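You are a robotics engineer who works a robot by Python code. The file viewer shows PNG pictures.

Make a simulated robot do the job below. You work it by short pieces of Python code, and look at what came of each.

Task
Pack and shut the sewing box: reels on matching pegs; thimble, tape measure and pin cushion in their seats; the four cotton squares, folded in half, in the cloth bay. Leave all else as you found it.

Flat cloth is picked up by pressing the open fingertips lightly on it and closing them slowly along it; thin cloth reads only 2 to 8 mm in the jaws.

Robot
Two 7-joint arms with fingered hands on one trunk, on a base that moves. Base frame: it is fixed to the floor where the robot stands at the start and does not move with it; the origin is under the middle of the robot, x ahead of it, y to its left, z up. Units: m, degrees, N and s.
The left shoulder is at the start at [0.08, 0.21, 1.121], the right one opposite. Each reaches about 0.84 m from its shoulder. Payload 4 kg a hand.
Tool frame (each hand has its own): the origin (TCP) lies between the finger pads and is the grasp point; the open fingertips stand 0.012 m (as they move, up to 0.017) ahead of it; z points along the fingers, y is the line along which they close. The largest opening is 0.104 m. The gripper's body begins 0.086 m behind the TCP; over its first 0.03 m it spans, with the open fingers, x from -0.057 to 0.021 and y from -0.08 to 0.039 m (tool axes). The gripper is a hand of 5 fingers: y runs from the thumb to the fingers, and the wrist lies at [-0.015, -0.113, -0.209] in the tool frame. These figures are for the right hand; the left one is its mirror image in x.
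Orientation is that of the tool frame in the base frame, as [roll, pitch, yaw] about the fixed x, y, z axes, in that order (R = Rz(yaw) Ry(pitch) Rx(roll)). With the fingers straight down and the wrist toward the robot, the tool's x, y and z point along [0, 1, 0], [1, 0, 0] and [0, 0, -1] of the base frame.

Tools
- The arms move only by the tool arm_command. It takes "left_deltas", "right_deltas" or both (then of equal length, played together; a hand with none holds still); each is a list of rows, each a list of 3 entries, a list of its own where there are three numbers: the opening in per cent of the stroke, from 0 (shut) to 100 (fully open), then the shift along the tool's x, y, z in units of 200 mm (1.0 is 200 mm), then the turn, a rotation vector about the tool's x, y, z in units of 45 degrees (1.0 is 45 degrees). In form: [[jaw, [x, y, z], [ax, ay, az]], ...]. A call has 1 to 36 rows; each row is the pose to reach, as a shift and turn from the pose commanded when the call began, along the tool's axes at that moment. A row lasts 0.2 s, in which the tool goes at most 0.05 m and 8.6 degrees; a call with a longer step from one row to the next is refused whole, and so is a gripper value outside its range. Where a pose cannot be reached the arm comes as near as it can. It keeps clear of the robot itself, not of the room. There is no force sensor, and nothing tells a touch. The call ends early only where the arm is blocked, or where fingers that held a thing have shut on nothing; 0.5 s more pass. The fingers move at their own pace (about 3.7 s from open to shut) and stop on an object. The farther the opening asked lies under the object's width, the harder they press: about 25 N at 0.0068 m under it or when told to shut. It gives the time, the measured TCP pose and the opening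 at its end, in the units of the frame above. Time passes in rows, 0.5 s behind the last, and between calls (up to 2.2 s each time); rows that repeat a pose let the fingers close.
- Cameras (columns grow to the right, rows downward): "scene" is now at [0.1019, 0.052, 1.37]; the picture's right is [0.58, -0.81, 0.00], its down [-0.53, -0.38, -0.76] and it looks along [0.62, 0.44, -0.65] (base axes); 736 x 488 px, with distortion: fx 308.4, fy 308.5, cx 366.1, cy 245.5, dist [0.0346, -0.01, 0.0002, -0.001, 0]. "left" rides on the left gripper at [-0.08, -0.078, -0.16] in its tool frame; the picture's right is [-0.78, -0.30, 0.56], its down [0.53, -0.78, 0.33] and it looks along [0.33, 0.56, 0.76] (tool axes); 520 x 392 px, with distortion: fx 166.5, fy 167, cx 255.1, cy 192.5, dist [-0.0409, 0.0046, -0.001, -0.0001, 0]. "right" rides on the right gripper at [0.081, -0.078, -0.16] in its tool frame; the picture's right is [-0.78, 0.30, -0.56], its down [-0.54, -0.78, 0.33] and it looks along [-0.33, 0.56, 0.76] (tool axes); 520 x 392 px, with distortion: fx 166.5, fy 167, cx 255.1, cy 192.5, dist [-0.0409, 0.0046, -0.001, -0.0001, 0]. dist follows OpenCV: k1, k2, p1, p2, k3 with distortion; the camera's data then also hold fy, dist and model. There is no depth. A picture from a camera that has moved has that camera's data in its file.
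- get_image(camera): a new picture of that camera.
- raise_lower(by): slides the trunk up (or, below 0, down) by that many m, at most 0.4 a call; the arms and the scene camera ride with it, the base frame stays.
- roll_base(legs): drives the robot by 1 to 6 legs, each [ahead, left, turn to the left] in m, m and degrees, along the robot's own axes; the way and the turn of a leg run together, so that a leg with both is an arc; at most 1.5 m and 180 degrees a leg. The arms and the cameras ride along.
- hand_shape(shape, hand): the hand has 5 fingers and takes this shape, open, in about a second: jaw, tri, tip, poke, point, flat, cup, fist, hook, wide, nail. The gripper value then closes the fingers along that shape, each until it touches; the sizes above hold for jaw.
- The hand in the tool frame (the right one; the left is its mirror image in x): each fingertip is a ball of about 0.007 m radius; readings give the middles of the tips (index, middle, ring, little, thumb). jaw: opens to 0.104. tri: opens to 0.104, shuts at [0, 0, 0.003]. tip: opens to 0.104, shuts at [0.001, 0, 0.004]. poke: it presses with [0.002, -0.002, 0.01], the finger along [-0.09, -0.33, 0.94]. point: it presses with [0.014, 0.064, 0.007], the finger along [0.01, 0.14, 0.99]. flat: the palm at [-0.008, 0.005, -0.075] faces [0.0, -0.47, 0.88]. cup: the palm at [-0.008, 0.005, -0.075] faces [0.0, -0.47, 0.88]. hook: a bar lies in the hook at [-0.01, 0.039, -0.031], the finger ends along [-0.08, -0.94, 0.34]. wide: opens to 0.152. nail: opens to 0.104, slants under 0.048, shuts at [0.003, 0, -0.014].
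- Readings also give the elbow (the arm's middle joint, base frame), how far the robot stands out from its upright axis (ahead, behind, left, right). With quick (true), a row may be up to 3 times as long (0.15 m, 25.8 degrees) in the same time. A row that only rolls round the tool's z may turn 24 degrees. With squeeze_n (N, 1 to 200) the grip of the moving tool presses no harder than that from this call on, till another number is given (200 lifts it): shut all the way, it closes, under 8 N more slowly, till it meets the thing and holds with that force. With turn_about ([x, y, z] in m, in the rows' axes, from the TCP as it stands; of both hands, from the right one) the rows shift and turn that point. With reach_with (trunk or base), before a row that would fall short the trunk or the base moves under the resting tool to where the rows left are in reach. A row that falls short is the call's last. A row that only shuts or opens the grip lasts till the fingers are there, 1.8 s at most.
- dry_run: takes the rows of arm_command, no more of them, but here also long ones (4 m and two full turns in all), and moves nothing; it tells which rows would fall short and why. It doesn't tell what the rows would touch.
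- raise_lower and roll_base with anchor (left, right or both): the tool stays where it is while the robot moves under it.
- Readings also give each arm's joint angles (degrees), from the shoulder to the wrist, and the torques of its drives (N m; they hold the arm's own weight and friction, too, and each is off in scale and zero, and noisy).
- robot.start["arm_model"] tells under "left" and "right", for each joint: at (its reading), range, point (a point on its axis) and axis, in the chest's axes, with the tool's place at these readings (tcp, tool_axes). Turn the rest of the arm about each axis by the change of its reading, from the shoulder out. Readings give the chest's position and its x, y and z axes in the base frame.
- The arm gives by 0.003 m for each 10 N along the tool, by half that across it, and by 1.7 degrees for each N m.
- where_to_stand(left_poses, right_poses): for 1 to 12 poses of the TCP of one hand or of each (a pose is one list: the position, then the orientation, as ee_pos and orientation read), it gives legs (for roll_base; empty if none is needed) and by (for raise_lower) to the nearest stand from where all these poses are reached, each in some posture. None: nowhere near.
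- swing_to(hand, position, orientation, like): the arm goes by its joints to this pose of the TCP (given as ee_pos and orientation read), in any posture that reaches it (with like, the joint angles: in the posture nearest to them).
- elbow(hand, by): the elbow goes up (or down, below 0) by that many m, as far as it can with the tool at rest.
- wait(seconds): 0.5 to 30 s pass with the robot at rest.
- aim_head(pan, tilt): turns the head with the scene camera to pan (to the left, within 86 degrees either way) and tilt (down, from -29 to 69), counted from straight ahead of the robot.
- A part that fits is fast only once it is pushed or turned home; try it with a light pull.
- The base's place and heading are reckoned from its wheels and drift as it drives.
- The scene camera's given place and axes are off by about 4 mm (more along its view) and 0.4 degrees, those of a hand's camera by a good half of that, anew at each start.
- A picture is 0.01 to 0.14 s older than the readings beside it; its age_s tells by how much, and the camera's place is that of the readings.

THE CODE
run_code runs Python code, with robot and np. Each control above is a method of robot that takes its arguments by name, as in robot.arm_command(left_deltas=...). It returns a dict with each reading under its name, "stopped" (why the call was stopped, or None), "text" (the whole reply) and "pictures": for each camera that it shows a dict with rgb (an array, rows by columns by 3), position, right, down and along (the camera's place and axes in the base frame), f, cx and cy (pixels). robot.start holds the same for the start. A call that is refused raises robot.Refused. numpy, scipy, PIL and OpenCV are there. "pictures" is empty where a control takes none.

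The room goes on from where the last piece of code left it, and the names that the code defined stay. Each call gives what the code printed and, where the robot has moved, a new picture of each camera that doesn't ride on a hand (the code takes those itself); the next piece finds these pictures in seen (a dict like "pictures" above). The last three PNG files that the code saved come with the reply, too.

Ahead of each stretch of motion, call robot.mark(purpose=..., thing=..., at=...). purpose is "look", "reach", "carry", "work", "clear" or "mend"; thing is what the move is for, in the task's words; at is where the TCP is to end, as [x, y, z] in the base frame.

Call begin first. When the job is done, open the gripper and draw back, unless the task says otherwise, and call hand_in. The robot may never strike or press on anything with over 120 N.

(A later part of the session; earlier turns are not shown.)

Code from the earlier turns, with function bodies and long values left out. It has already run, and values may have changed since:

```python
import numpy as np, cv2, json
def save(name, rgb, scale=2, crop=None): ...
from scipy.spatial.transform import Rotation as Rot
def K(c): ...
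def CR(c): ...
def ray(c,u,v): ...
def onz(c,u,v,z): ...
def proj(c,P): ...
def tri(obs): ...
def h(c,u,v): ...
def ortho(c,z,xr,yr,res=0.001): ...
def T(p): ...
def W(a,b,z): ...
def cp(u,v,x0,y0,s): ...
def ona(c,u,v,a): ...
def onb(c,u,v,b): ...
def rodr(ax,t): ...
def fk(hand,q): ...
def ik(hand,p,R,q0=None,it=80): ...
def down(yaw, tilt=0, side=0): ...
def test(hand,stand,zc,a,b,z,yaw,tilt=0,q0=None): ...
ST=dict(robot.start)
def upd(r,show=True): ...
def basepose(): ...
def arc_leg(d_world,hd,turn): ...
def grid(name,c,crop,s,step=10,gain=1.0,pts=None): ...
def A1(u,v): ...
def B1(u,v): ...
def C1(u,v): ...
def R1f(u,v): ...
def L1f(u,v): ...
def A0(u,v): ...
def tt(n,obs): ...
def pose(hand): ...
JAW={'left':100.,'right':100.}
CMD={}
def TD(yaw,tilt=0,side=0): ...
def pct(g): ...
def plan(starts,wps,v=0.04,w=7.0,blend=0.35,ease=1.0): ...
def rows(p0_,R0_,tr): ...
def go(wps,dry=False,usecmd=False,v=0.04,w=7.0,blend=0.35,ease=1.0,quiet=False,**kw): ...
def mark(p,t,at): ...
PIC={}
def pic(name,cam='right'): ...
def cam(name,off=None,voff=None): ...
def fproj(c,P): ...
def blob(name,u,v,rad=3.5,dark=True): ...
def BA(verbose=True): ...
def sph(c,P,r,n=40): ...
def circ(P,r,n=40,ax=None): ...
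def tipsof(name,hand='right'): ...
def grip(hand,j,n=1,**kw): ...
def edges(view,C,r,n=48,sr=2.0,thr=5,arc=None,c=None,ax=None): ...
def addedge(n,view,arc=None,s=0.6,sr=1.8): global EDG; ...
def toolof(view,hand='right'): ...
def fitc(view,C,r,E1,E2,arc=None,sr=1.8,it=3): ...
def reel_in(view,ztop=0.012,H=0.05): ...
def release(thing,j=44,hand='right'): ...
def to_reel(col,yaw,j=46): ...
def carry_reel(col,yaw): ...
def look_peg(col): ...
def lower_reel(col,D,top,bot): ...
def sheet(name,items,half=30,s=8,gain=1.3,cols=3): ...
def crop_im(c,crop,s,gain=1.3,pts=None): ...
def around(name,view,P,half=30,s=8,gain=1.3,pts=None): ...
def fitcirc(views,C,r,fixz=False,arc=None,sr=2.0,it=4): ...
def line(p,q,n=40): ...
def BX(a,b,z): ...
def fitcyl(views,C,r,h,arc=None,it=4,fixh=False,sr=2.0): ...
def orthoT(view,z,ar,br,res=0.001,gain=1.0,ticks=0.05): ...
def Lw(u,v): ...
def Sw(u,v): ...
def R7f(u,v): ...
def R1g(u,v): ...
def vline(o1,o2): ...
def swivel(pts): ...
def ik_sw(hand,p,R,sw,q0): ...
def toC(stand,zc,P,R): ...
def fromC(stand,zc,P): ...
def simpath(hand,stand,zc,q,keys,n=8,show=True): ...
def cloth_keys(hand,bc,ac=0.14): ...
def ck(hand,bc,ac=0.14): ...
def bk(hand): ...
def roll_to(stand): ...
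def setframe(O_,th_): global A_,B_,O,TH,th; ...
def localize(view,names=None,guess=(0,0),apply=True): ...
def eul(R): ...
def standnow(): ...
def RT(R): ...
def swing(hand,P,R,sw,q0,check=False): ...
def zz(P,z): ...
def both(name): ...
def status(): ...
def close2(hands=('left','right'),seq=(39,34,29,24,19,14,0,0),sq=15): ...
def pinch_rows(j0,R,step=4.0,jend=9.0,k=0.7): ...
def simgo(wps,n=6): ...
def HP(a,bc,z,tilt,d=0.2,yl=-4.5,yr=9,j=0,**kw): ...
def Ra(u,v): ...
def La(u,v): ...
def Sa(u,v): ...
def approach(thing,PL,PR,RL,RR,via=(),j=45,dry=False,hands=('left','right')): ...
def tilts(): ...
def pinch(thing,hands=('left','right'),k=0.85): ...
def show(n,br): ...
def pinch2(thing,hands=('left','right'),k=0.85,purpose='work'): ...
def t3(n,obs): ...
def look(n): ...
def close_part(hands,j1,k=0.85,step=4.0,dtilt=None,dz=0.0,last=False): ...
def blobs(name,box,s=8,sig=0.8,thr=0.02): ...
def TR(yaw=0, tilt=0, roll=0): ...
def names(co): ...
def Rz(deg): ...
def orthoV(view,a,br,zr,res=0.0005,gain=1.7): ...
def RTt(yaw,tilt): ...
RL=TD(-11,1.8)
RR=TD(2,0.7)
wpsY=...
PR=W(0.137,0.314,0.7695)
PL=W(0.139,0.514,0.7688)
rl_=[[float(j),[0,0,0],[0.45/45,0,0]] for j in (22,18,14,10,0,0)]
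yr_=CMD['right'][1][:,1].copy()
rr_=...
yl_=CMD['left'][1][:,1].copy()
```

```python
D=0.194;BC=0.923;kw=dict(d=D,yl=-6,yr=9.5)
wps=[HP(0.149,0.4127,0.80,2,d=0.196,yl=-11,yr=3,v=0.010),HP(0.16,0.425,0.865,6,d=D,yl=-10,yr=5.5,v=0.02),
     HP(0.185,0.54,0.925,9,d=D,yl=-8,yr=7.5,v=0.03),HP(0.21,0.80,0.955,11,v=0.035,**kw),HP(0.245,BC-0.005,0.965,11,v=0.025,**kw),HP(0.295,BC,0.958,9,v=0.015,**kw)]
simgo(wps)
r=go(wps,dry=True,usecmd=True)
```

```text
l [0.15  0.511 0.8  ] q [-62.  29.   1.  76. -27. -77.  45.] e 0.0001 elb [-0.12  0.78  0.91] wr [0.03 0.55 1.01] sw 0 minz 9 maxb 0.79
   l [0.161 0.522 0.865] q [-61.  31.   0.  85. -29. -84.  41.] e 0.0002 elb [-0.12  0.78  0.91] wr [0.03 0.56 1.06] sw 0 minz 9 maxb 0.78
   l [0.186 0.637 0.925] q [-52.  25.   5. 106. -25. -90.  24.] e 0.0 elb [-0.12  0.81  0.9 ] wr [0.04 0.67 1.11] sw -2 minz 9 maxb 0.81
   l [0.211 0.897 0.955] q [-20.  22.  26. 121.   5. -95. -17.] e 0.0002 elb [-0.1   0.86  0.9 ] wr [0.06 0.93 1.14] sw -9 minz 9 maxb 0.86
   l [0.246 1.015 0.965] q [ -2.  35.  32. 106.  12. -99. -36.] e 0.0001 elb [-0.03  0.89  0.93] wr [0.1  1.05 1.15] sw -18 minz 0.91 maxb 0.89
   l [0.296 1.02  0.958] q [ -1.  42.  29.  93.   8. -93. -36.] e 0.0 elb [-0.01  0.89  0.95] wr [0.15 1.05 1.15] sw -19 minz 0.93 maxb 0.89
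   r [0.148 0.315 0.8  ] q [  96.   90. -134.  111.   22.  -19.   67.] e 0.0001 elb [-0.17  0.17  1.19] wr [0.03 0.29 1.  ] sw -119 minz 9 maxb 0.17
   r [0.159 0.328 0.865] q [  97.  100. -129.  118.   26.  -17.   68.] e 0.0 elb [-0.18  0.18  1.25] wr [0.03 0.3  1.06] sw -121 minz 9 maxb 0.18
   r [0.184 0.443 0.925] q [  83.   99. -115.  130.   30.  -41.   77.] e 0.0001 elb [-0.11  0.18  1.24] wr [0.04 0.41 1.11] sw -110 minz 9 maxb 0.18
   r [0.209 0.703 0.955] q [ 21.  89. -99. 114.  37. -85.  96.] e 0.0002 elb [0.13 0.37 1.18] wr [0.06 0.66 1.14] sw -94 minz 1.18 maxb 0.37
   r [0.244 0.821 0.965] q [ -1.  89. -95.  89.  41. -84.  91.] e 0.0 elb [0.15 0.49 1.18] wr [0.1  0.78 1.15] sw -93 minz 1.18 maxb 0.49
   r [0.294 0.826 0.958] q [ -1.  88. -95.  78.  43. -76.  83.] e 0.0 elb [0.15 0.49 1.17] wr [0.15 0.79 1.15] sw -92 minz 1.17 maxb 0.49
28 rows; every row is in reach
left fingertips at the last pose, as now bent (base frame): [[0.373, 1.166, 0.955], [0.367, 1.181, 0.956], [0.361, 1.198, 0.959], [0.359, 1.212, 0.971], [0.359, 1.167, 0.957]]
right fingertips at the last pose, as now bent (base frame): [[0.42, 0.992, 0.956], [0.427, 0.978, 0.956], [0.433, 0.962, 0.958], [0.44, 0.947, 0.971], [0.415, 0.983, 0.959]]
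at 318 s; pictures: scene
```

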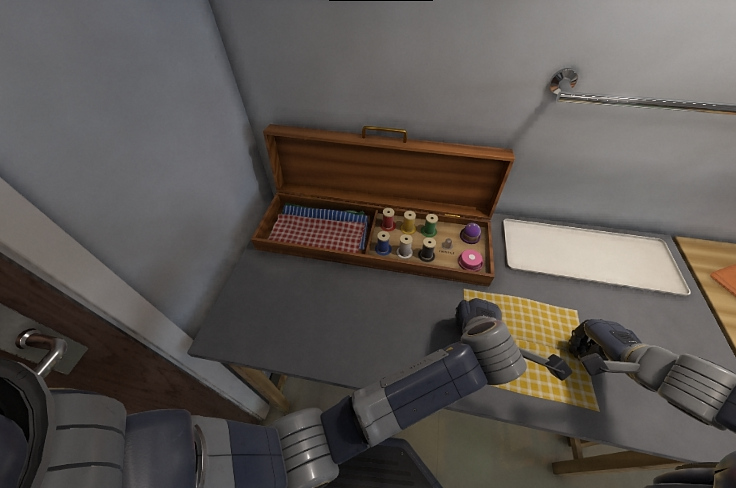

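```python
kc=dict(d=0.191,yl=-7.5,yr=10.5)
wps=[HP(0.149,0.4127,0.80,2,d=0.195,yl=-11,yr=3.5,v=0.010),HP(0.16,0.425,0.865,6,d=0.192,yl=-11,yr=6,v=0.02),
     HP(0.185,0.54,0.925,9,d=0.191,yl=-9.5,yr=8.5,v=0.026),HP(0.21,0.80,0.955,11,v=0.03,**kc),HP(0.245,BC-0.005,0.965,11,v=0.022,**kc),HP(0.295,BC,0.958,9,v=0.015,**kw)]
mark('carry','yellow cotton square',W(0.41,BC,0.81))
go(wps,usecmd=True)
status()
look('y3')
save('c.png',np.vstack([orthoV(v+'y3',0.305,(0.77,1.09),(0.78,0.98)) for v in 'RLS']),1)
```

```text
STOPPED: stopped in row 21 (right hand): the held thing left the tool; the commanded pose is now the measured one
clock: 322.6
left_ee_pos: [0.3233, 0.9956, 0.9513]
left_orientation: [169.4, 0.1, 99.4]
left_finger_gap: 0.0058
left_shape: jaw
left_fingertips: [[-0.0063, 0.01, 0.0039], [0.0118, 0.0072, 0.0016], [0.0279, 0.0041, 0.0001], [0.0424, 0.0071, -0.0123], [-0.0021, -0.002, 0.0009]]
left_joint angles: [-24.7, 20.3, 23.8, 122.0, 2.6, -94.1, -13.1]
left_joint torques: [0.27, 6.76, -0.22, 4.0, 0.35, 1.14, 0.07]
left_elbow: [0.019, 0.893, 0.894]
right_ee_pos: [0.3781, 0.8111, 0.9515]
right_orientation: [169.2, -0.2, 117.2]
right_finger_gap: 0.0
right_shape: jaw
right_fingertips: [[0.0073, 0.0037, 0.0039], [-0.0115, 0.0019, 0.0046], [-0.0271, 0.003, 0.0017], [-0.0427, 0.0048, -0.0116], [-0.0014, -0.0061, 0.0022]]
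right_joint angles: [28.3, 90.4, -101.6, 119.7, 35.9, -80.9, 95.9]
right_joint torques: [0.15, 7.72, 3.86, 0.4, -1.15, -0.04, -0.02]
right_elbow: [0.389, 0.466, 1.188]
left joints allow a turn about the tool's z of: [220.0, -140.0]
right joints allow a turn about the tool's z of: [90.0, -40.0]
trunk travel left (down, up): [-0.557, 0.283]
robot x, y, heading: [-0.0606, 0.6788, 22.6]
stands out: [0.52, 0.27, 0.3, 0.44]
chest position: [-0.0591, 0.6807, 1.182]
chest axes: [[0.924, 0.3823, -0.0025], [-0.3823, 0.924, 0.0], [0.0023, 0.0009, 1.0]]
head pan, tilt: [5.0, 52.0]
stopped in row 21 (right hand): the held thing left the tool; the commanded pose is now the measured one
left 31 rows; at [0.2091 0.8649 0.9513] err mm [ -87.2 -155.1   -6.7] deg [-1.6 -0.4  1.8] gap 0.0058 elbow [-0.11  0.86  0.89] chest z 1.182
right 31 rows; at [0.2068 0.6724 0.9515] err mm [ -86.9 -153.6   -6.5] deg [-1.8  0.3 -0.5] gap 0.0 elbow [0.12 0.34 1.19] chest z 1.182
left tcp [0.2091 0.8649 0.9513] cmd z 0.958 gap 0.0058 tips(tool) [[-0.0063, 0.01, 0.0039], [0.0118, 0.0072, 0.0016], [-0.0021, -0.002, 0.0009]] tip z [0.9493 0.951  0.9501] tau [0.27, 6.76, -0.22, 4.0, 0.35, 1.14, 0.07]
right tcp [0.2068 0.6724 0.9515] cmd z 0.958 gap 0.0 tips(tool) [[0.0073, 0.0037, 0.0039], [-0.0115, 0.0019, 0.0046], [-0.0014, -0.0061, 0.0022]] tip z [0.9484 0.9473 0.9482] tau [0.15, 7.72, 3.86, 0.4, -1.15, -0.04, -0.02]
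at 324 s; pictures: scene, b.png, a.png, c.png
```

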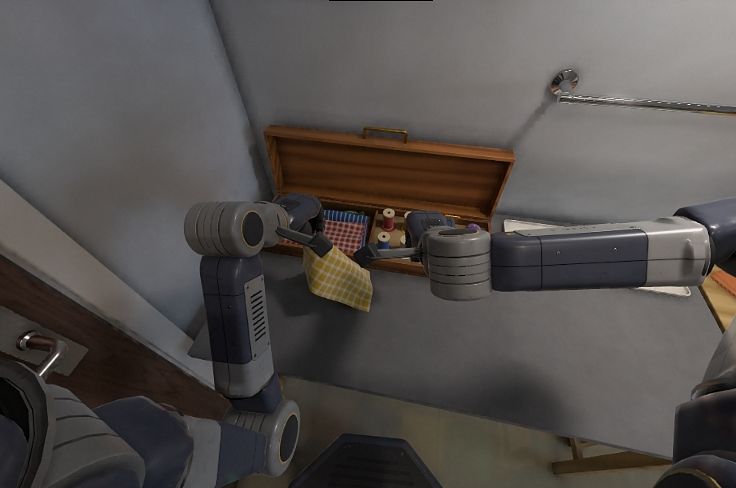

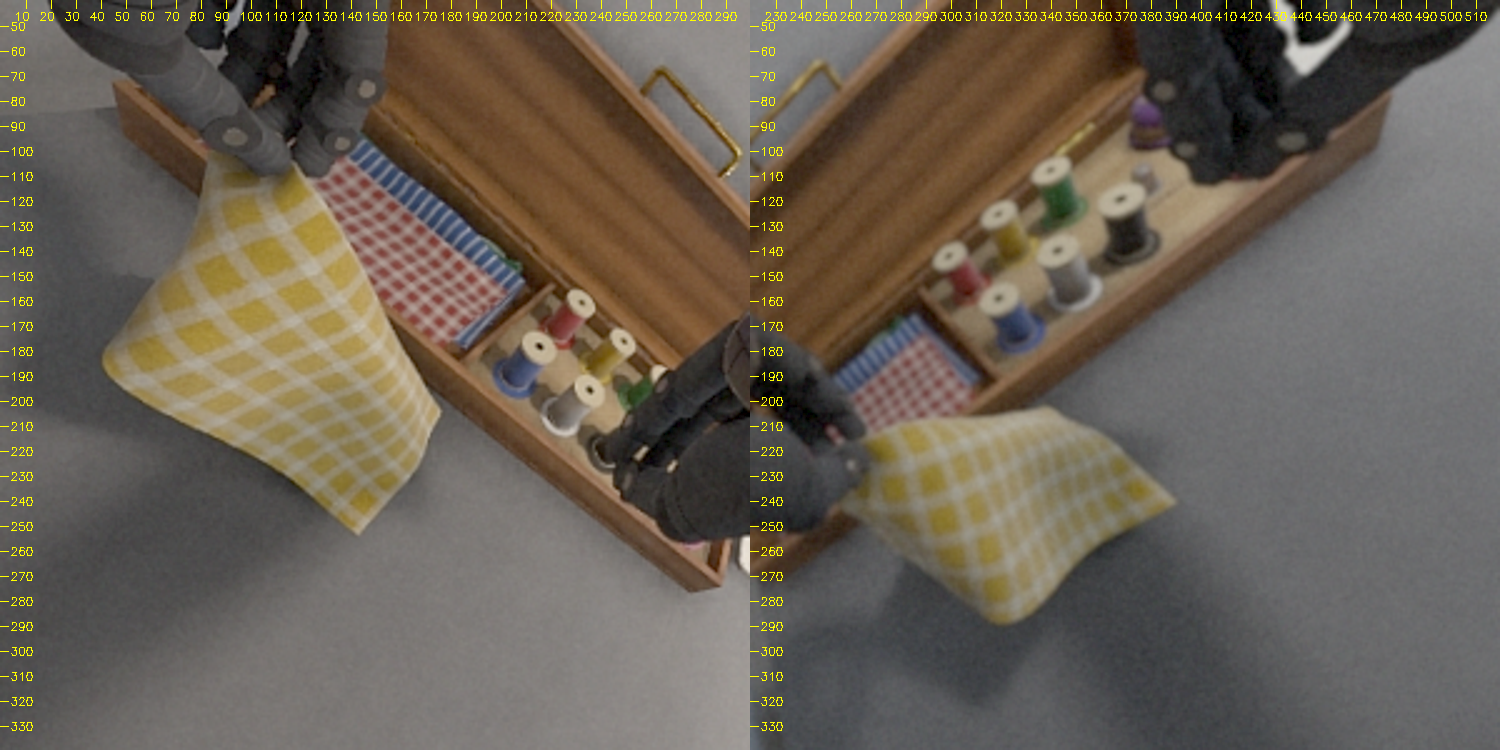

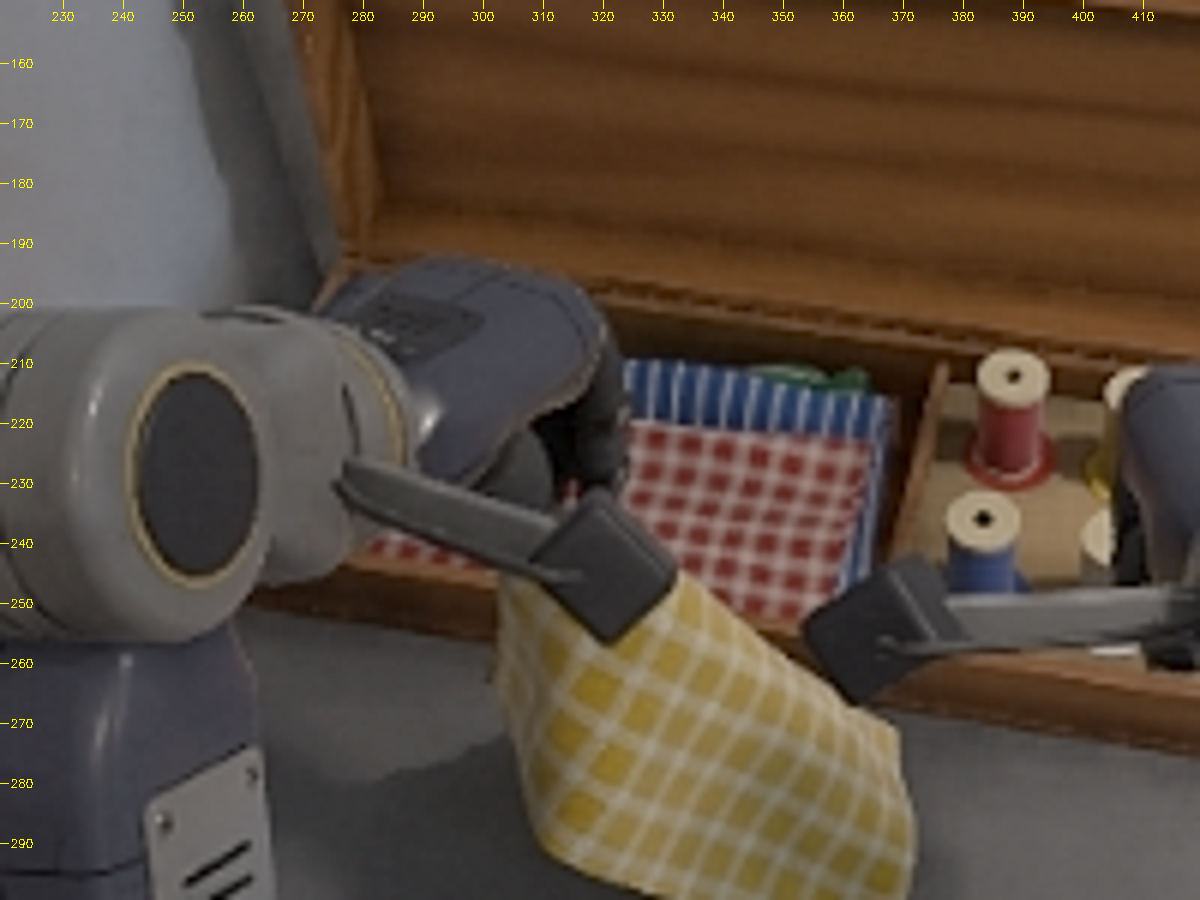

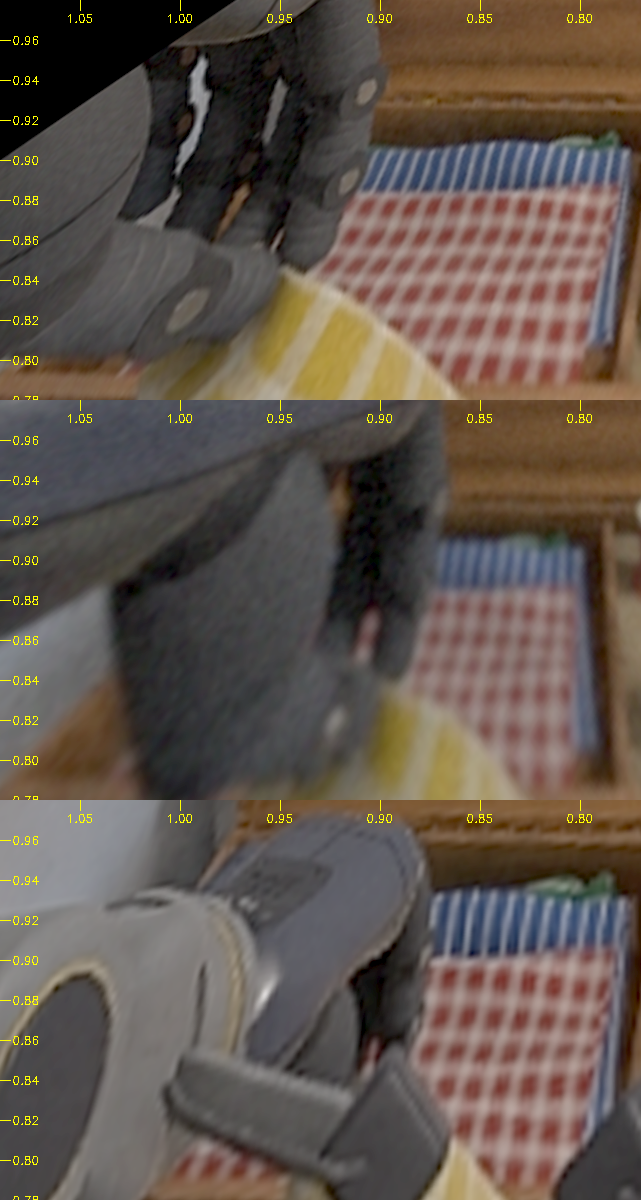

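```python
for h_ in('left','right'): CMD[h_]=pose(h_)
both('y4')
save('a.png',crop_im(PIC['Sy4'],(290,230,390,325),9,1.3),1)
save('b.png',np.hstack([crop_im(PIC['Ry4'],(30,85,190,265),5,1.3),crop_im(PIC['Ly4'],(245,150,405,330),5,1.3)]),1)
t3('ridge end',[('Ry4',176,204),('Ly4',340,202),('Sy4',369,270.5)])
t3('near right corner',[('Ry4',143,253),('Ly4',390,241),('Sy4',369,312)])
t3('bulge',[('Ry4',41,183),('Ly4',322,289),('Sy4',310,290)])
```

```text
ridge end [0.2586 0.7649 0.7889] [0.001, 0.0018, 0.0009]
near right corner [0.1669 0.7485 0.7587] [0.0012, 0.001, 0.0006]
bulge [0.1351 0.8579 0.88  ] [0.0022, 0.0033, 0.0029]
at 324 s; pictures: a.png, b.png
```

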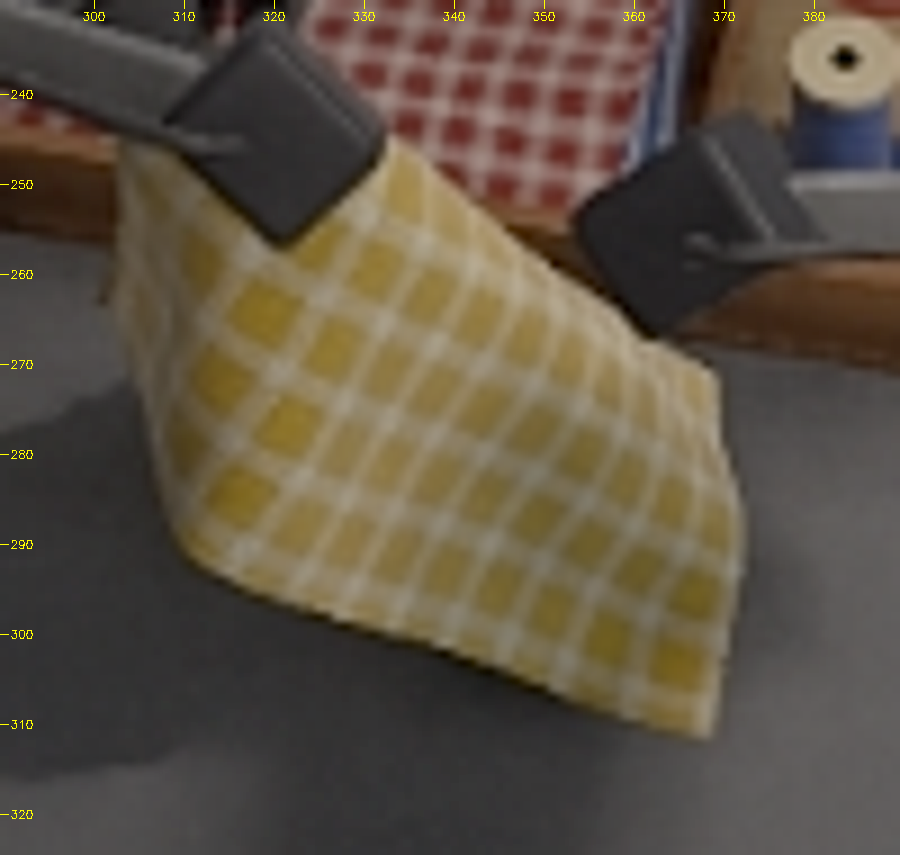

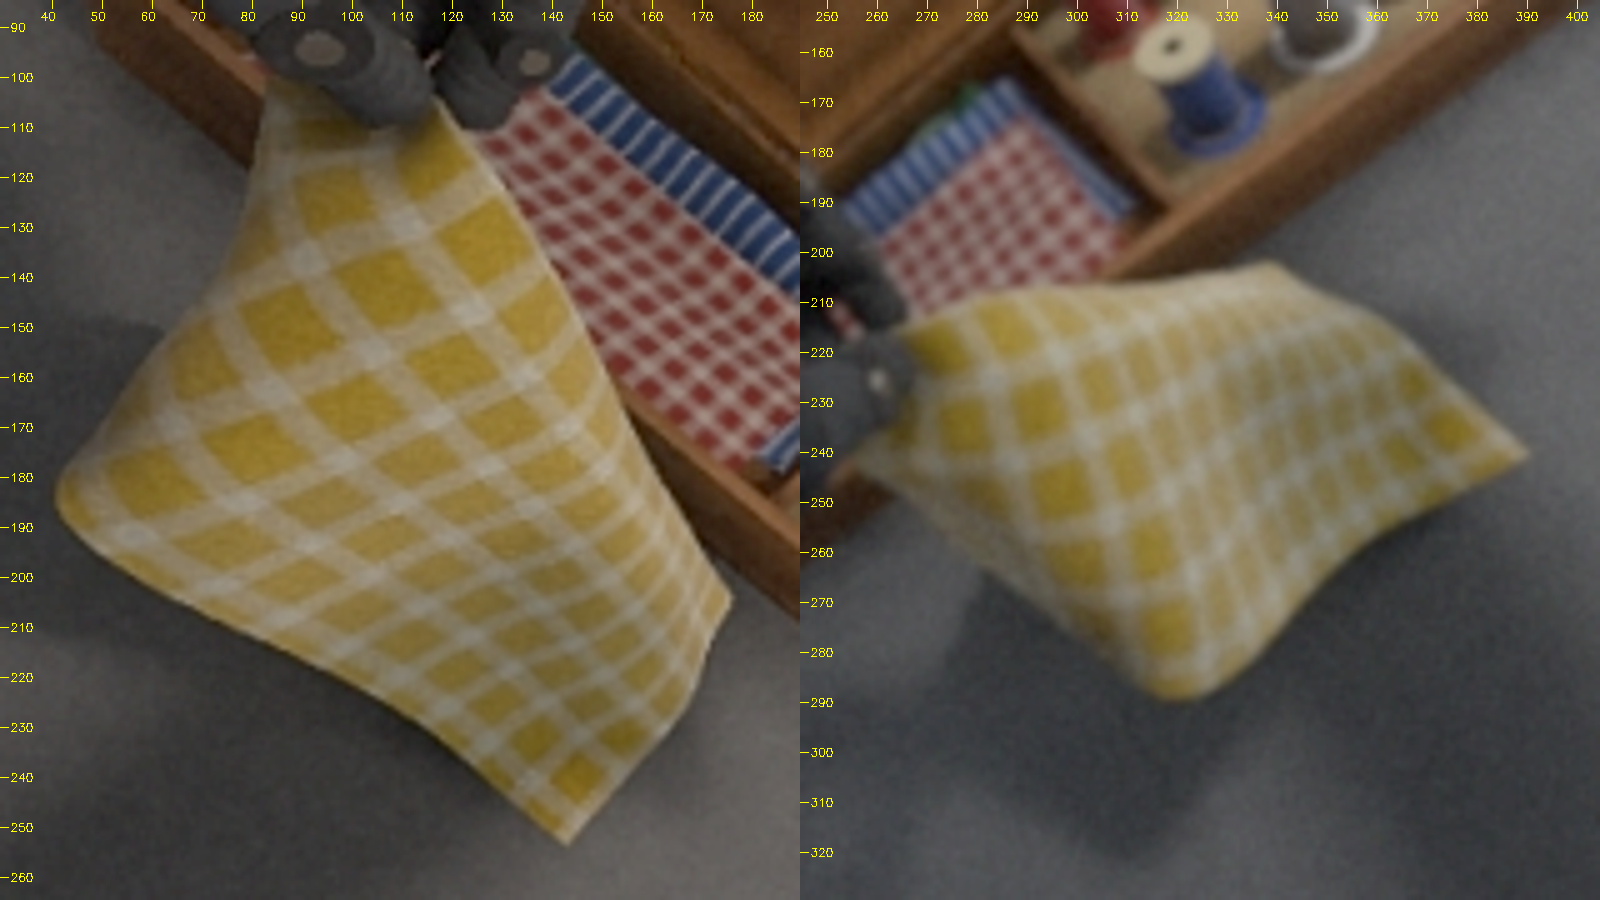

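```python
wps=[dict(left=(W(0.215,0.885,1.015),TR(-22,20,6),0),right=(W(0.225,0.70,0.945),TR(18,6,25),30)),
     dict(left=(W(0.228,0.925,1.05),TR(-40,27,12),0),right=(W(0.262,0.765,0.915),TR(34,0,52),62)),
     dict(left=(W(0.230,0.930,1.05),TR(-42,27,12),0),right=(W(0.285,0.81,0.90),TR(45,0,62),75))]
simgo(wps)
r=go(wps,dry=True)
if 'every row' in r['text']:
    mark('mend','yellow cotton square',W(0.23,0.88,0.87))
    go(wps,v=0.015,w=6)
    status()
    both('y5')
    save('a.png',crop_im(PIC['Sy5'],(240,170,380,300),7,1.3),1)
    save('b.png',crop_im(PIC['Ry5'],(60,70,300,290),5,1.3),1)
    save('c.png',crop_im(PIC['Ly5'],(240,150,440,330),5,1.3),1)
```

```text
l [0.215 0.885 1.015] q [ -15.   28.   27.  124.   19. -100.  -33.] e 0.0001 elb [-0.07  0.86  0.91] wr [0.05 0.95 1.17] sw -12 minz 0.91 maxb 0.86
   l [0.228 0.925 1.05 ] q [  -2.   39.   32.  113.   42. -110.  -54.] e 0.0001 elb [-0.02  0.89  0.94] wr [0.07 1.04 1.19] sw -19 minz 0.91 maxb 0.89
   l [0.23 0.93 1.05] q [  -0.   40.   32.  110.   43. -112.  -56.] e 0.0001 elb [-0.01  0.9   0.94] wr [0.08 1.05 1.19] sw -20 minz 0.94 maxb 0.9
   r [0.225 0.7   0.945] q [  44.   82. -100.  112.   45.  -46.   83.] e 0.0002 elb [0.07 0.27 1.15] wr [0.13 0.57 1.12] sw -89 minz 1.15 maxb 0.32
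   r [0.262 0.765 0.915] q [ 34.  66. -91.  75. 116. -38.   5.] e 0.0002 elb [0.08 0.32 1.06] wr [0.27 0.56 1.03] sw -75 minz 1.06 maxb 0.32
   r [0.285 0.81  0.9  ] q [ 14.  61. -75.  43. 131. -59. -18.] e 0.0001 elb [0.1  0.42 1.03] wr [0.34 0.59 0.99] sw -66 minz 1.03 maxb 0.42
12 rows; every row is in reach
left fingertips at the last pose, as now bent (base frame): [[0.331, 1.053, 1.049], [0.335, 1.07, 1.053], [0.338, 1.086, 1.057], [0.341, 1.098, 1.072], [0.322, 1.062, 1.048]]
right fingertips at the last pose, as now bent (base frame): [[0.407, 0.973, 0.904], [0.414, 0.967, 0.888], [0.423, 0.963, 0.875], [0.441, 0.956, 0.867], [0.408, 0.961, 0.898]]
left 15 rows; at [0.2299 0.9299 1.0498] err mm [-0.1 -0.1 -0.2] deg [-0.1  0.1  0.3] gap 0.0058 elbow [-0.03  0.92  0.93] chest z 1.1818
right 15 rows; at [0.2848 0.8109 0.8997] err mm [-0.2  0.9 -0.3] deg [0.  0.  0.1] gap 0.0778 elbow [0.1  0.41 1.03] chest z 1.1818
left tcp [0.2299 0.9299 1.0498] cmd z 1.05 gap 0.0058 tips(tool) [[-0.0063, 0.01, 0.0039], [0.0118, 0.0072, 0.0016], [-0.0021, -0.002, 0.0009]] tip z [1.0495 1.0541 1.0477] tau [-0.17, 9.45, 0.01, 3.29, 0.76, 1.11, 0.03]
right tcp [0.2848 0.8109 0.8997] cmd z 0.9 gap 0.0778 tips(tool) [[0.0068, 0.046, 0.0039], [-0.011, 0.046, 0.0041], [0.0003, -0.0463, 0.0028]] tip z [0.9038 0.888  0.8987] tau [0.27, 11.19, 3.38, 4.47, 0.98, 0.16, -0.02]
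at 328 s; pictures: scene, a.png, b.png, c.png
```

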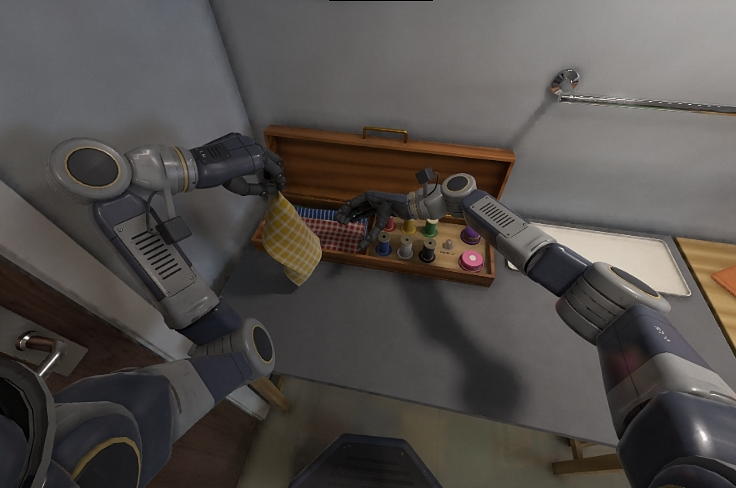

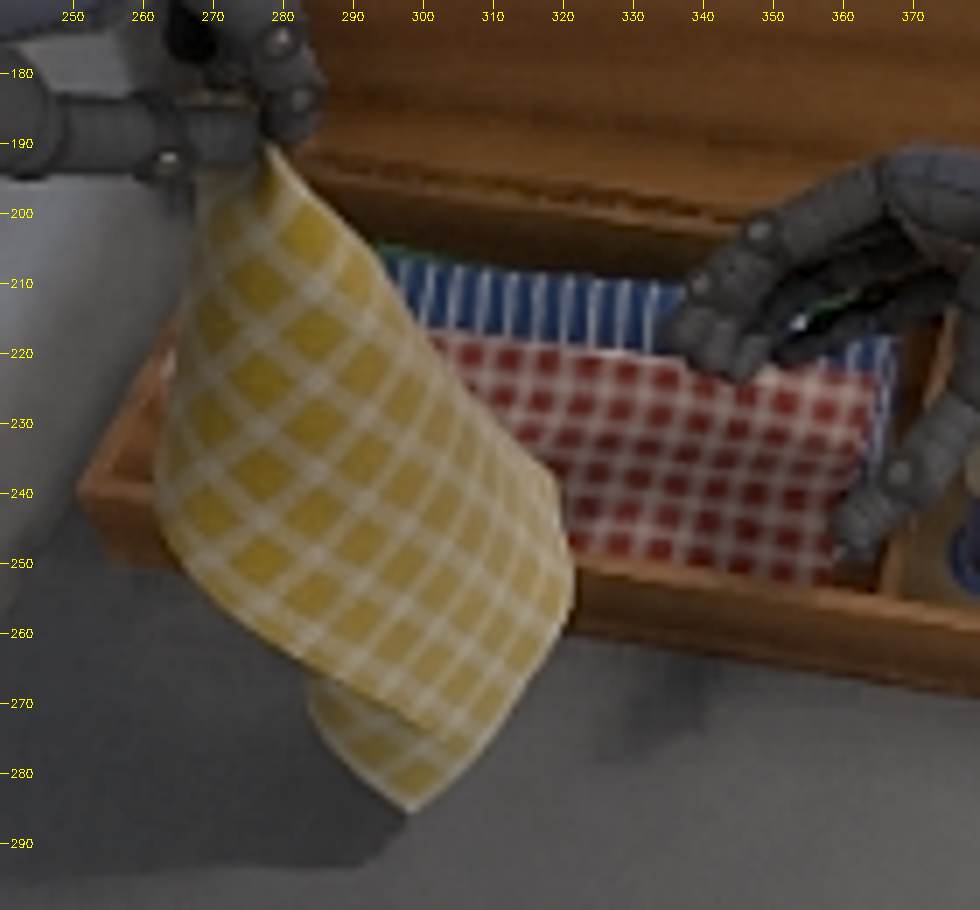

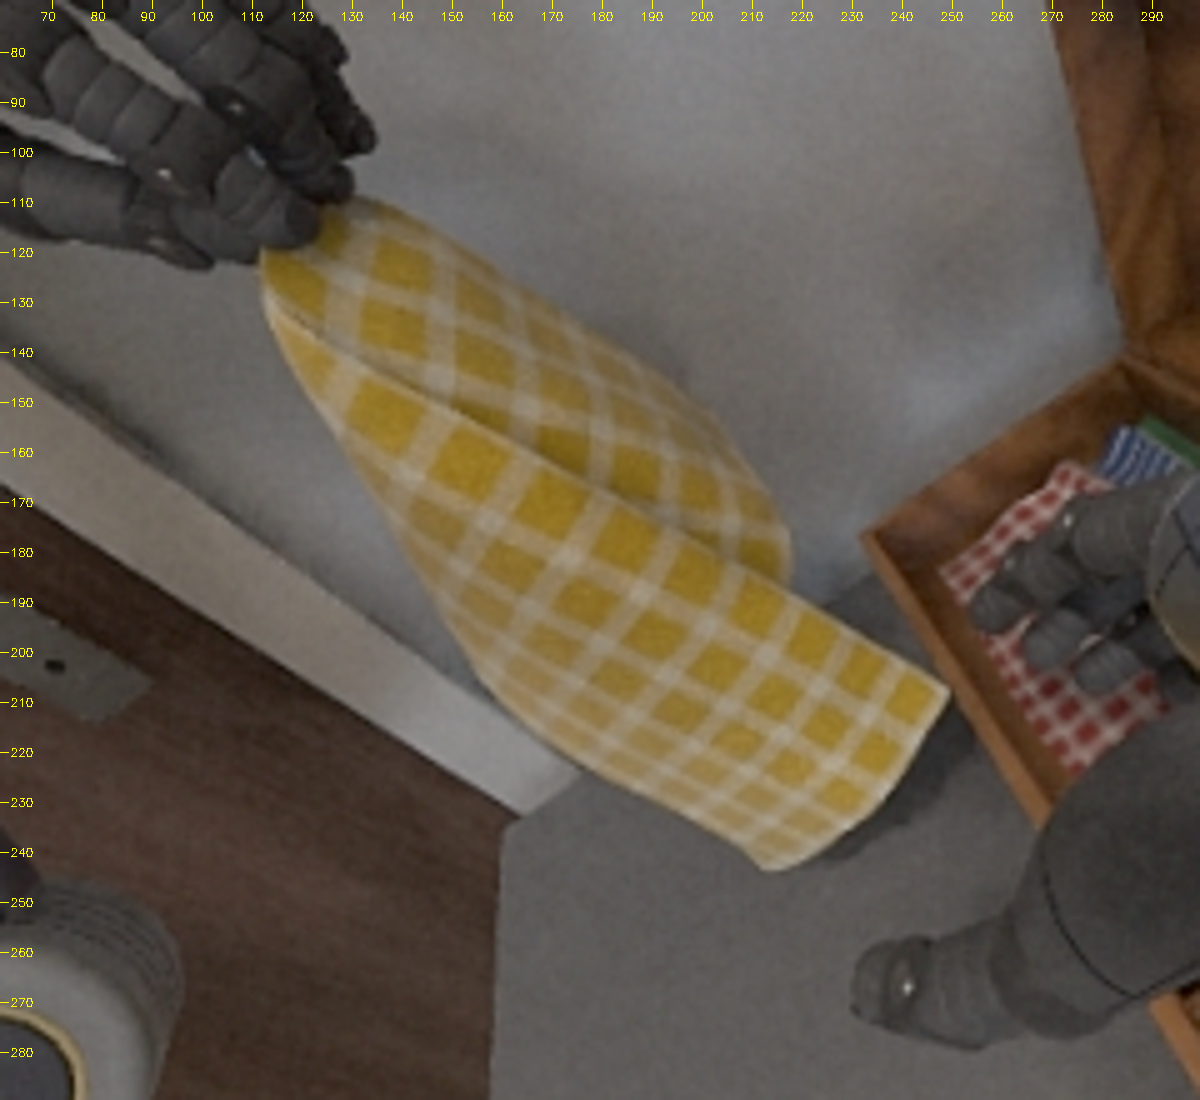

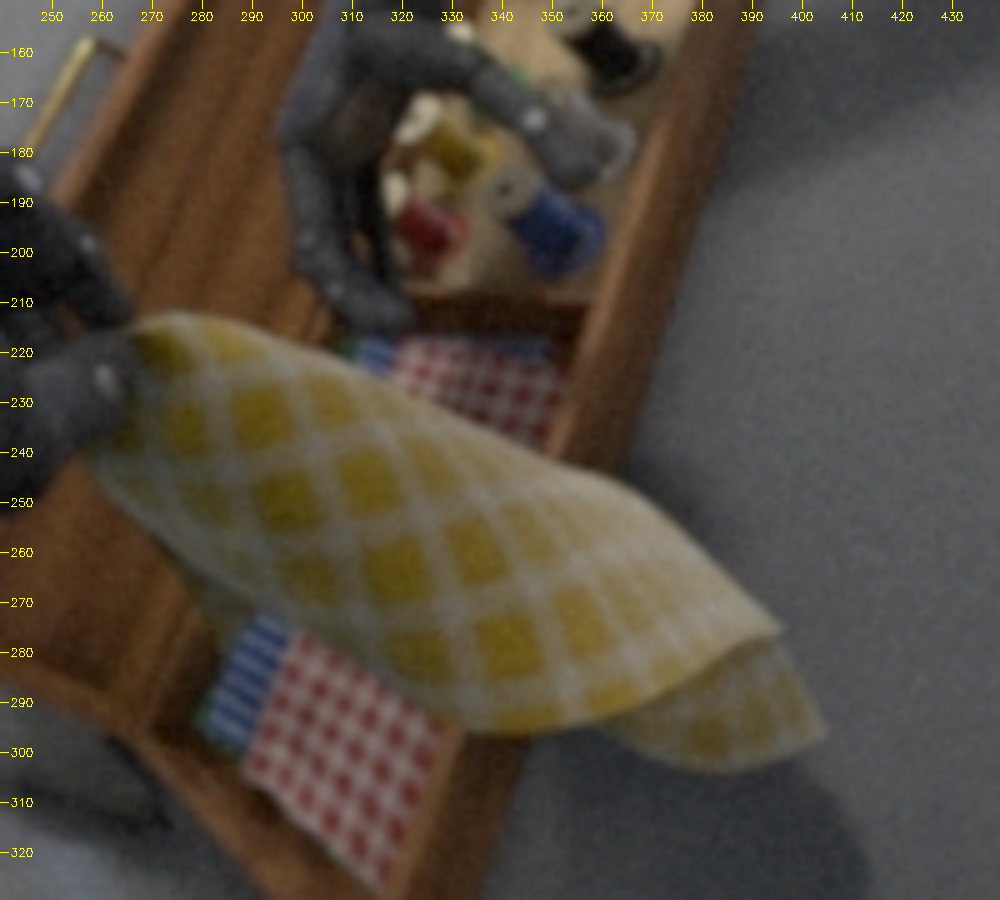

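```python
both('y6')
save('a.png',crop_im(PIC['Sy6'],(280,215,330,290),14,1.2),1)
save('b.png',crop_im(PIC['Ry6'],(180,165,260,250),12,1.2),1)
t3('crest end',[('Ry6',249.5,207.3),('Sy6',318,236.5)])
t3('near right corner',[('Ry6',213,243.5),('Sy6',305,275),('Ly6',396,276)])
t3('far right corner',[('Sy6',298.3,285.7),('Ly6',405,297)])
```

```text
crest end [0.2902 0.8913 0.8502] [0.003, 0.003]
near right corner [0.1936 0.9001 0.8201] [0.0025, 0.0071, 0.0058]
far right corner [0.1871 0.9214 0.7857] [0.0034, 0.0034]
at 328 s; pictures: a.png, b.png
```

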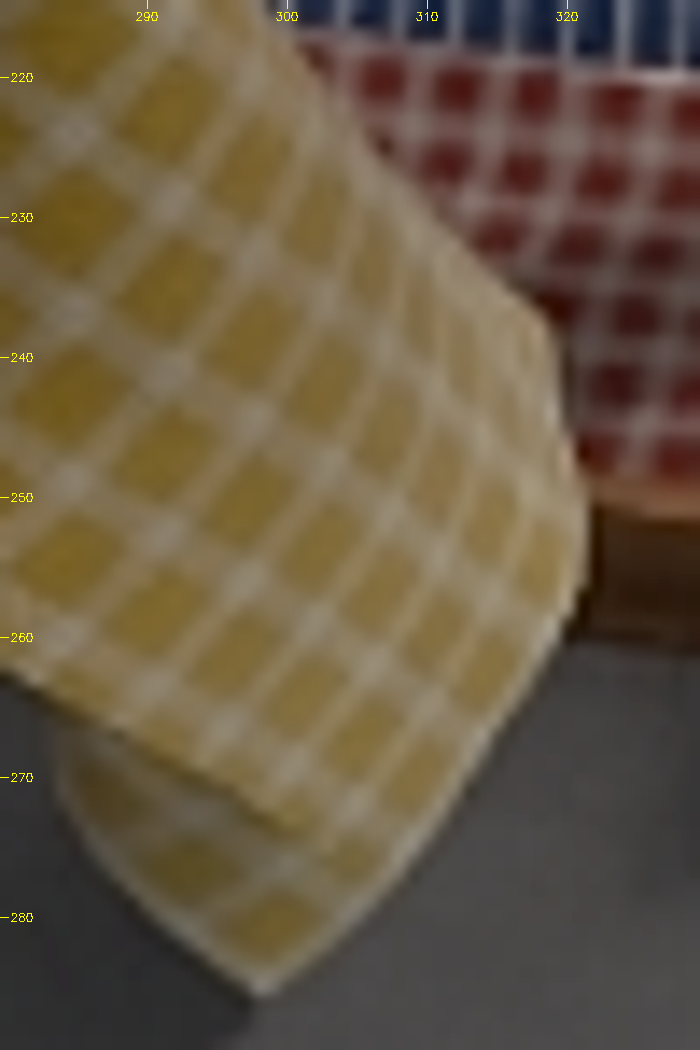

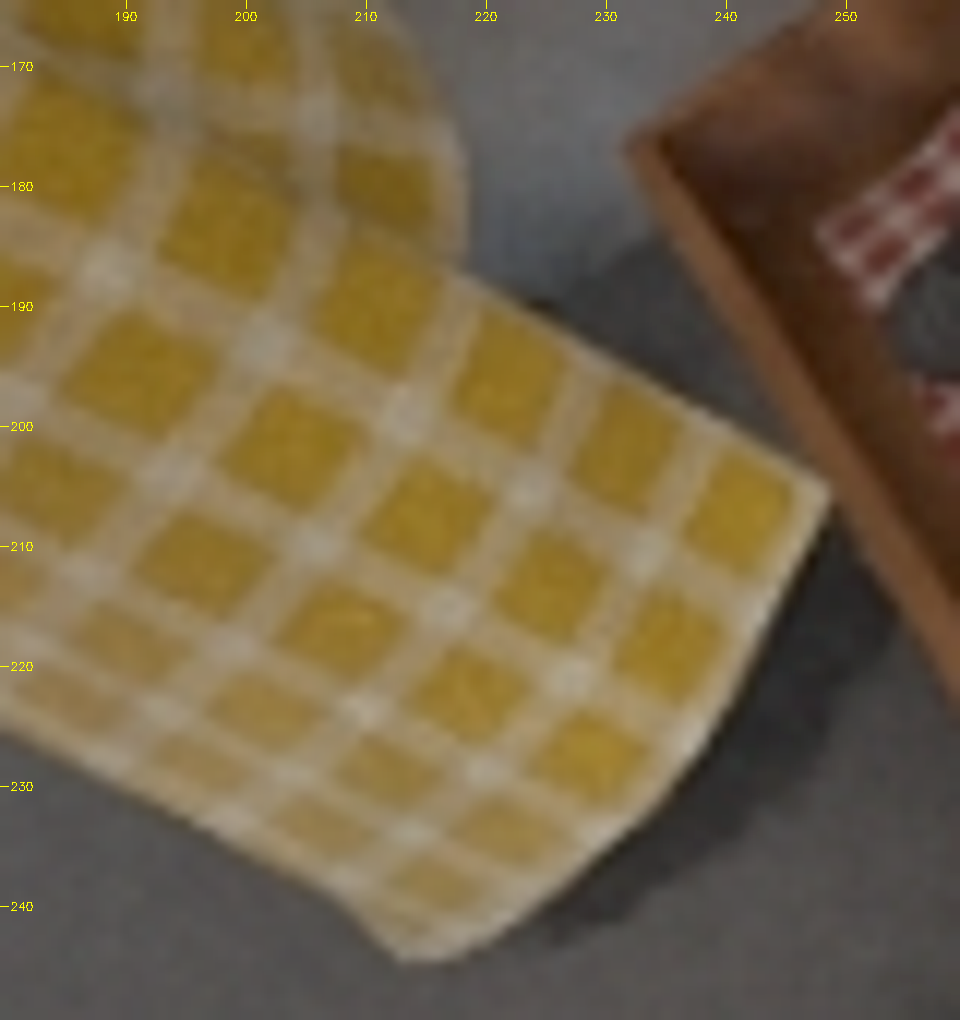

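```python
for n_,a_,b_ in (('j1 i1',(213.5,234),(310.3,265)),('j1 i2',(219.5,228.5),(314.5,257.3)),('j1 i3',(227,221),(316.5,250.5)),('j1 i4',(233.3,210.5),(316.3,242.5)),
                 ('j2 i1',(204,228.5),(306,262)),('j2 i2',(210,223.3),(310.8,254)),('j2 i3',(216.8,215.3),(313.2,246.8)),('j2 i4',(223.5,205.3),(313,238.8)),
                 ('j3 i2',(199,218.3),(307.3,251)),('j3 i3',(205.7,210),(310,242.5)),('j3 i4',(213,199.3),(310,235.5))):
    t3(n_,[('Ry6',*a_),('Sy6',*b_)])
```

```text
j1 i1 [0.2124 0.8885 0.8479] [0.0004, 0.0004]
j1 i2 [0.2288 0.8825 0.8561] [0.0004, 0.0004]
j1 i3 [0.2462 0.8828 0.8591] [0.0001, 0.0001]
j1 i4 [0.2644 0.8879 0.8649] [0.0005, 0.0005]
j2 i1 [0.2072 0.8939 0.8657] [0.0003, 0.0003]
j2 i2 [0.2237 0.8867 0.8739] [0.0007, 0.0007]
j2 i3 [0.2405 0.8859 0.8791] [0.0, 0.0]
j2 i4 [0.2583 0.8908 0.8841] [0.0002, 0.0002]
j3 i2 [0.2173 0.8896 0.8925] [0.0007, 0.0007]
j3 i3 [0.2348 0.8878 0.8996] [0.0009, 0.0009]
j3 i4 [0.2521 0.8931 0.9029] [0.0002, 0.0002]
at 328 s; pictures: none, as the robot has not moved
```

```python
st0,zc=standnow();ql=np.array(ST['left_joint angles']);qr=np.array(ST['right_joint angles']);pl,Rl=pose('left');pr,Rr=pose('right')
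tl=T(pl);g=np.array([0.259,0.8865,0.868])
for (a_,b_,z_,yw,ti,ro) in [(0.20,0.89,1.04,-65,27,12),(0.20,0.87,1.04,-65,30,20),(0.22,0.87,1.04,-70,27,15),(0.21,0.85,1.04,-70,30,15),(0.22,0.84,1.04,-75,27,12)]:
    print((a_,b_,z_,yw,ti,ro))
    simpath('left',st0,zc,ql,[(tl,RT(Rl)),((a_,b_,z_),RT(TR(yw,ti,ro)))],6)
    g2=np.array([a_,b_,z_])+Rz(yw+42)@(g-tl)
    for yr_ in (60,):
        R_=RT(TR(yr_,0,60));simpath('right',st0,zc,qr,[(T(pr),RT(Rr)),(g2-0.06*R_[:,2],R_),(g2,R_)],6)
```

```text
(0.2, 0.89, 1.04, -65, 27, 12)
   l [0.2  0.89 1.04] q [  19.   37.    7.  103.   69. -112.  -57.] e 0.0002 elb [-0.04  0.96  0.93] wr [0.1  1.06 1.17] sw -4 minz 0.93 maxb 0.96
   r [0.255 0.813 0.888] q [  5.  64. -74.  30. 132. -74. -28.] e 0.0002 elb [0.12 0.46 1.05] wr [0.36 0.62 0.98] sw -68 minz 1.03 maxb 0.46
   r [0.21  0.839 0.858] q [  7.  58. -76.  40. 130. -66. -26.] e 0.0002 elb [0.1  0.45 1.02] wr [0.32 0.65 0.95] sw -66 minz 1.02 maxb 0.46
(0.2, 0.87, 1.04, -65, 30, 20)
   l [0.2  0.87 1.04] q [   6.   34.   21.  109.   65. -112.  -66.] e 0.0001 elb [-0.04  0.91  0.92] wr [0.09 1.04 1.16] sw -11 minz 0.92 maxb 0.92
   r [0.255 0.793 0.888] q [  8.  64. -75.  32. 132. -75. -28.] e 0.0002 elb [0.11 0.44 1.04] wr [0.36 0.6  0.98] sw -68 minz 1.03 maxb 0.44
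   r [0.21  0.819 0.858] q [ 11.  58. -77.  43. 129. -67. -26.] e 0.0001 elb [0.1  0.43 1.02] wr [0.32 0.63 0.95] sw -66 minz 1.02 maxb 0.44
(0.22, 0.87, 1.04, -70, 27, 15)
   l [0.22 0.87 1.04] q [  12.   40.   10.   99.   67. -112.  -63.] e 0.0002 elb [-0.02  0.94  0.94] wr [0.13 1.05 1.17] sw -7 minz 0.93 maxb 0.94
   r [0.27  0.792 0.888] q [  4.  66. -73.  24. 133. -79. -31.] e 0.0002 elb [0.12 0.46 1.05] wr [0.38 0.6  0.98] sw -68 minz 1.04 maxb 0.46
   r [0.225 0.818 0.858] q [  8.  59. -76.  37. 131. -69. -28.] e 0.0002 elb [0.1  0.44 1.02] wr [0.33 0.63 0.95] sw -66 minz 1.02 maxb 0.46
(0.21, 0.85, 1.04, -70, 30, 15)
   l [0.21 0.85 1.04] q [   7.   37.   16.  102.   67. -112.  -63.] e 0.0002 elb [-0.03  0.92  0.93] wr [0.12 1.03 1.16] sw -9 minz 0.93 maxb 0.92
   r [0.26  0.772 0.888] q [ 10.  64. -75.  32. 132. -77. -29.] e 0.0002 elb [0.11 0.43 1.04] wr [0.37 0.58 0.98] sw -68 minz 1.03 maxb 0.43
   r [0.215 0.798 0.858] q [ 13.  58. -78.  43. 129. -69. -27.] e 0.0001 elb [0.1  0.42 1.02] wr [0.32 0.61 0.95] sw -66 minz 1.02 maxb 0.43
(0.22, 0.84, 1.04, -75, 27, 12)
   l [0.22 0.84 1.04] q [  10.   41.    8.   96.   68. -112.  -61.] e 0.0002 elb [-0.01  0.94  0.94] wr [0.16 1.03 1.17] sw -5 minz 0.93 maxb 0.94
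   r [0.266 0.762 0.888] q [ 11.  64. -74.  30. 132. -79. -30.] e 0.0002 elb [0.11 0.43 1.05] wr [0.37 0.57 0.98] sw -68 minz 1.03 maxb 0.43
   r [0.221 0.788 0.858] q [ 14.  58. -77.  42. 129. -70. -28.] e 0.0002 elb [0.1  0.42 1.02] wr [0.33 0.6  0.95] sw -66 minz 1.02 maxb 0.43
at 328 s; pictures: none, as the robot has not moved
```

```python
RG=TR(60,0,60)
gt=np.array([0.205,0.875,1.048])+Rz(-23)@(g-tl)
wps=[dict(left=(W(0.205,0.875,1.048),TR(-65,29,16),0),right=(W(*gt)-0.072*RG[:,2],RG,72))]
print(gt);simgo(wps)
r=go(wps,dry=True)
if 'every row' in r['text']:
    go(wps,v=0.008,w=3.0,usecmd=True)
    status();tilts()
    both('y7')
    save('a.png',crop_im(PIC['Sy7'],(280,190,400,310),8,1.2),1)
    save('b.png',crop_im(PIC['Ry7'],(90,70,300,290),5,1.2),1)
    save('c.png',crop_im(PIC['Ly7'],(240,150,440,330),5,1.3),1)
```

```text
[0.2148 0.8237 0.8662]
   l [0.205 0.875 1.048] q [  11.   37.   15.  106.   66. -112.  -60.] e 0.0002 elb [-0.03  0.93  0.93] wr [0.1  1.05 1.18] sw -9 minz 0.93 maxb 0.93
   r [0.269 0.793 0.902] q [  6.  66. -73.  28. 133. -78. -29.] e 0.0001 elb [0.12 0.45 1.06] wr [0.38 0.6  0.99] sw -68 minz 1.04 maxb 0.45
5 rows; every row is in reach
left fingertips at the last pose, as now bent (base frame): [[0.319, 0.991, 1.047], [0.329, 1.005, 1.052], [0.338, 1.019, 1.057], [0.344, 1.028, 1.073], [0.314, 1.004, 1.046]]
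right fingertips at the last pose, as now bent (base frame): [[0.406, 0.99, 0.905], [0.414, 0.988, 0.891], [0.426, 0.986, 0.878], [0.445, 0.982, 0.872], [0.389, 0.899, 0.901]]
left 9 rows; at [0.205  0.8747 1.0472] err mm [-0.  -0.3 -0.8] deg [-0.1 -0.   0.1] gap 0.0058 elbow [-0.05  0.96  0.93] chest z 1.1818
right 9 rows; at [0.2692 0.7929 0.9019] err mm [ 0.4  0.3 -0.3] deg [ 0.1  0.1 -0.1] gap 0.0749 elbow [0.12 0.45 1.06] chest z 1.1818
left tcp [0.205  0.8747 1.0472] cmd z 1.048 gap 0.0058 tips(tool) [[-0.0063, 0.01, 0.0039], [0.0118, 0.0072, 0.0016], [-0.0021, -0.002, 0.0009]] tip z [1.0469 1.0525 1.0449] tau [-0.35, 8.88, 0.54, 3.56, 0.72, 1.06, 0.08]
right tcp [0.2692 0.7929 0.9019] cmd z 0.9022 gap 0.0749 tips(tool) [[0.0063, 0.0441, 0.0038], [-0.0111, 0.0447, 0.004], [-0.0001, -0.0445, 0.0029]] tip z [0.9055 0.8904 0.9003] tau [-0.06, 12.06, 2.82, 3.57, 1.27, -0.23, -0.06]
left tilt 27.87 side 16.0 [19.2, 35.8, 4.4, 106.2, 70.8, -107.4, -57.9]
right tilt 0.1 side 60.1 [6.1, 66.3, -73.2, 27.9, 132.8, -77.9, -28.8]
at 332 s; pictures: scene, a.png, b.png, c.png
```

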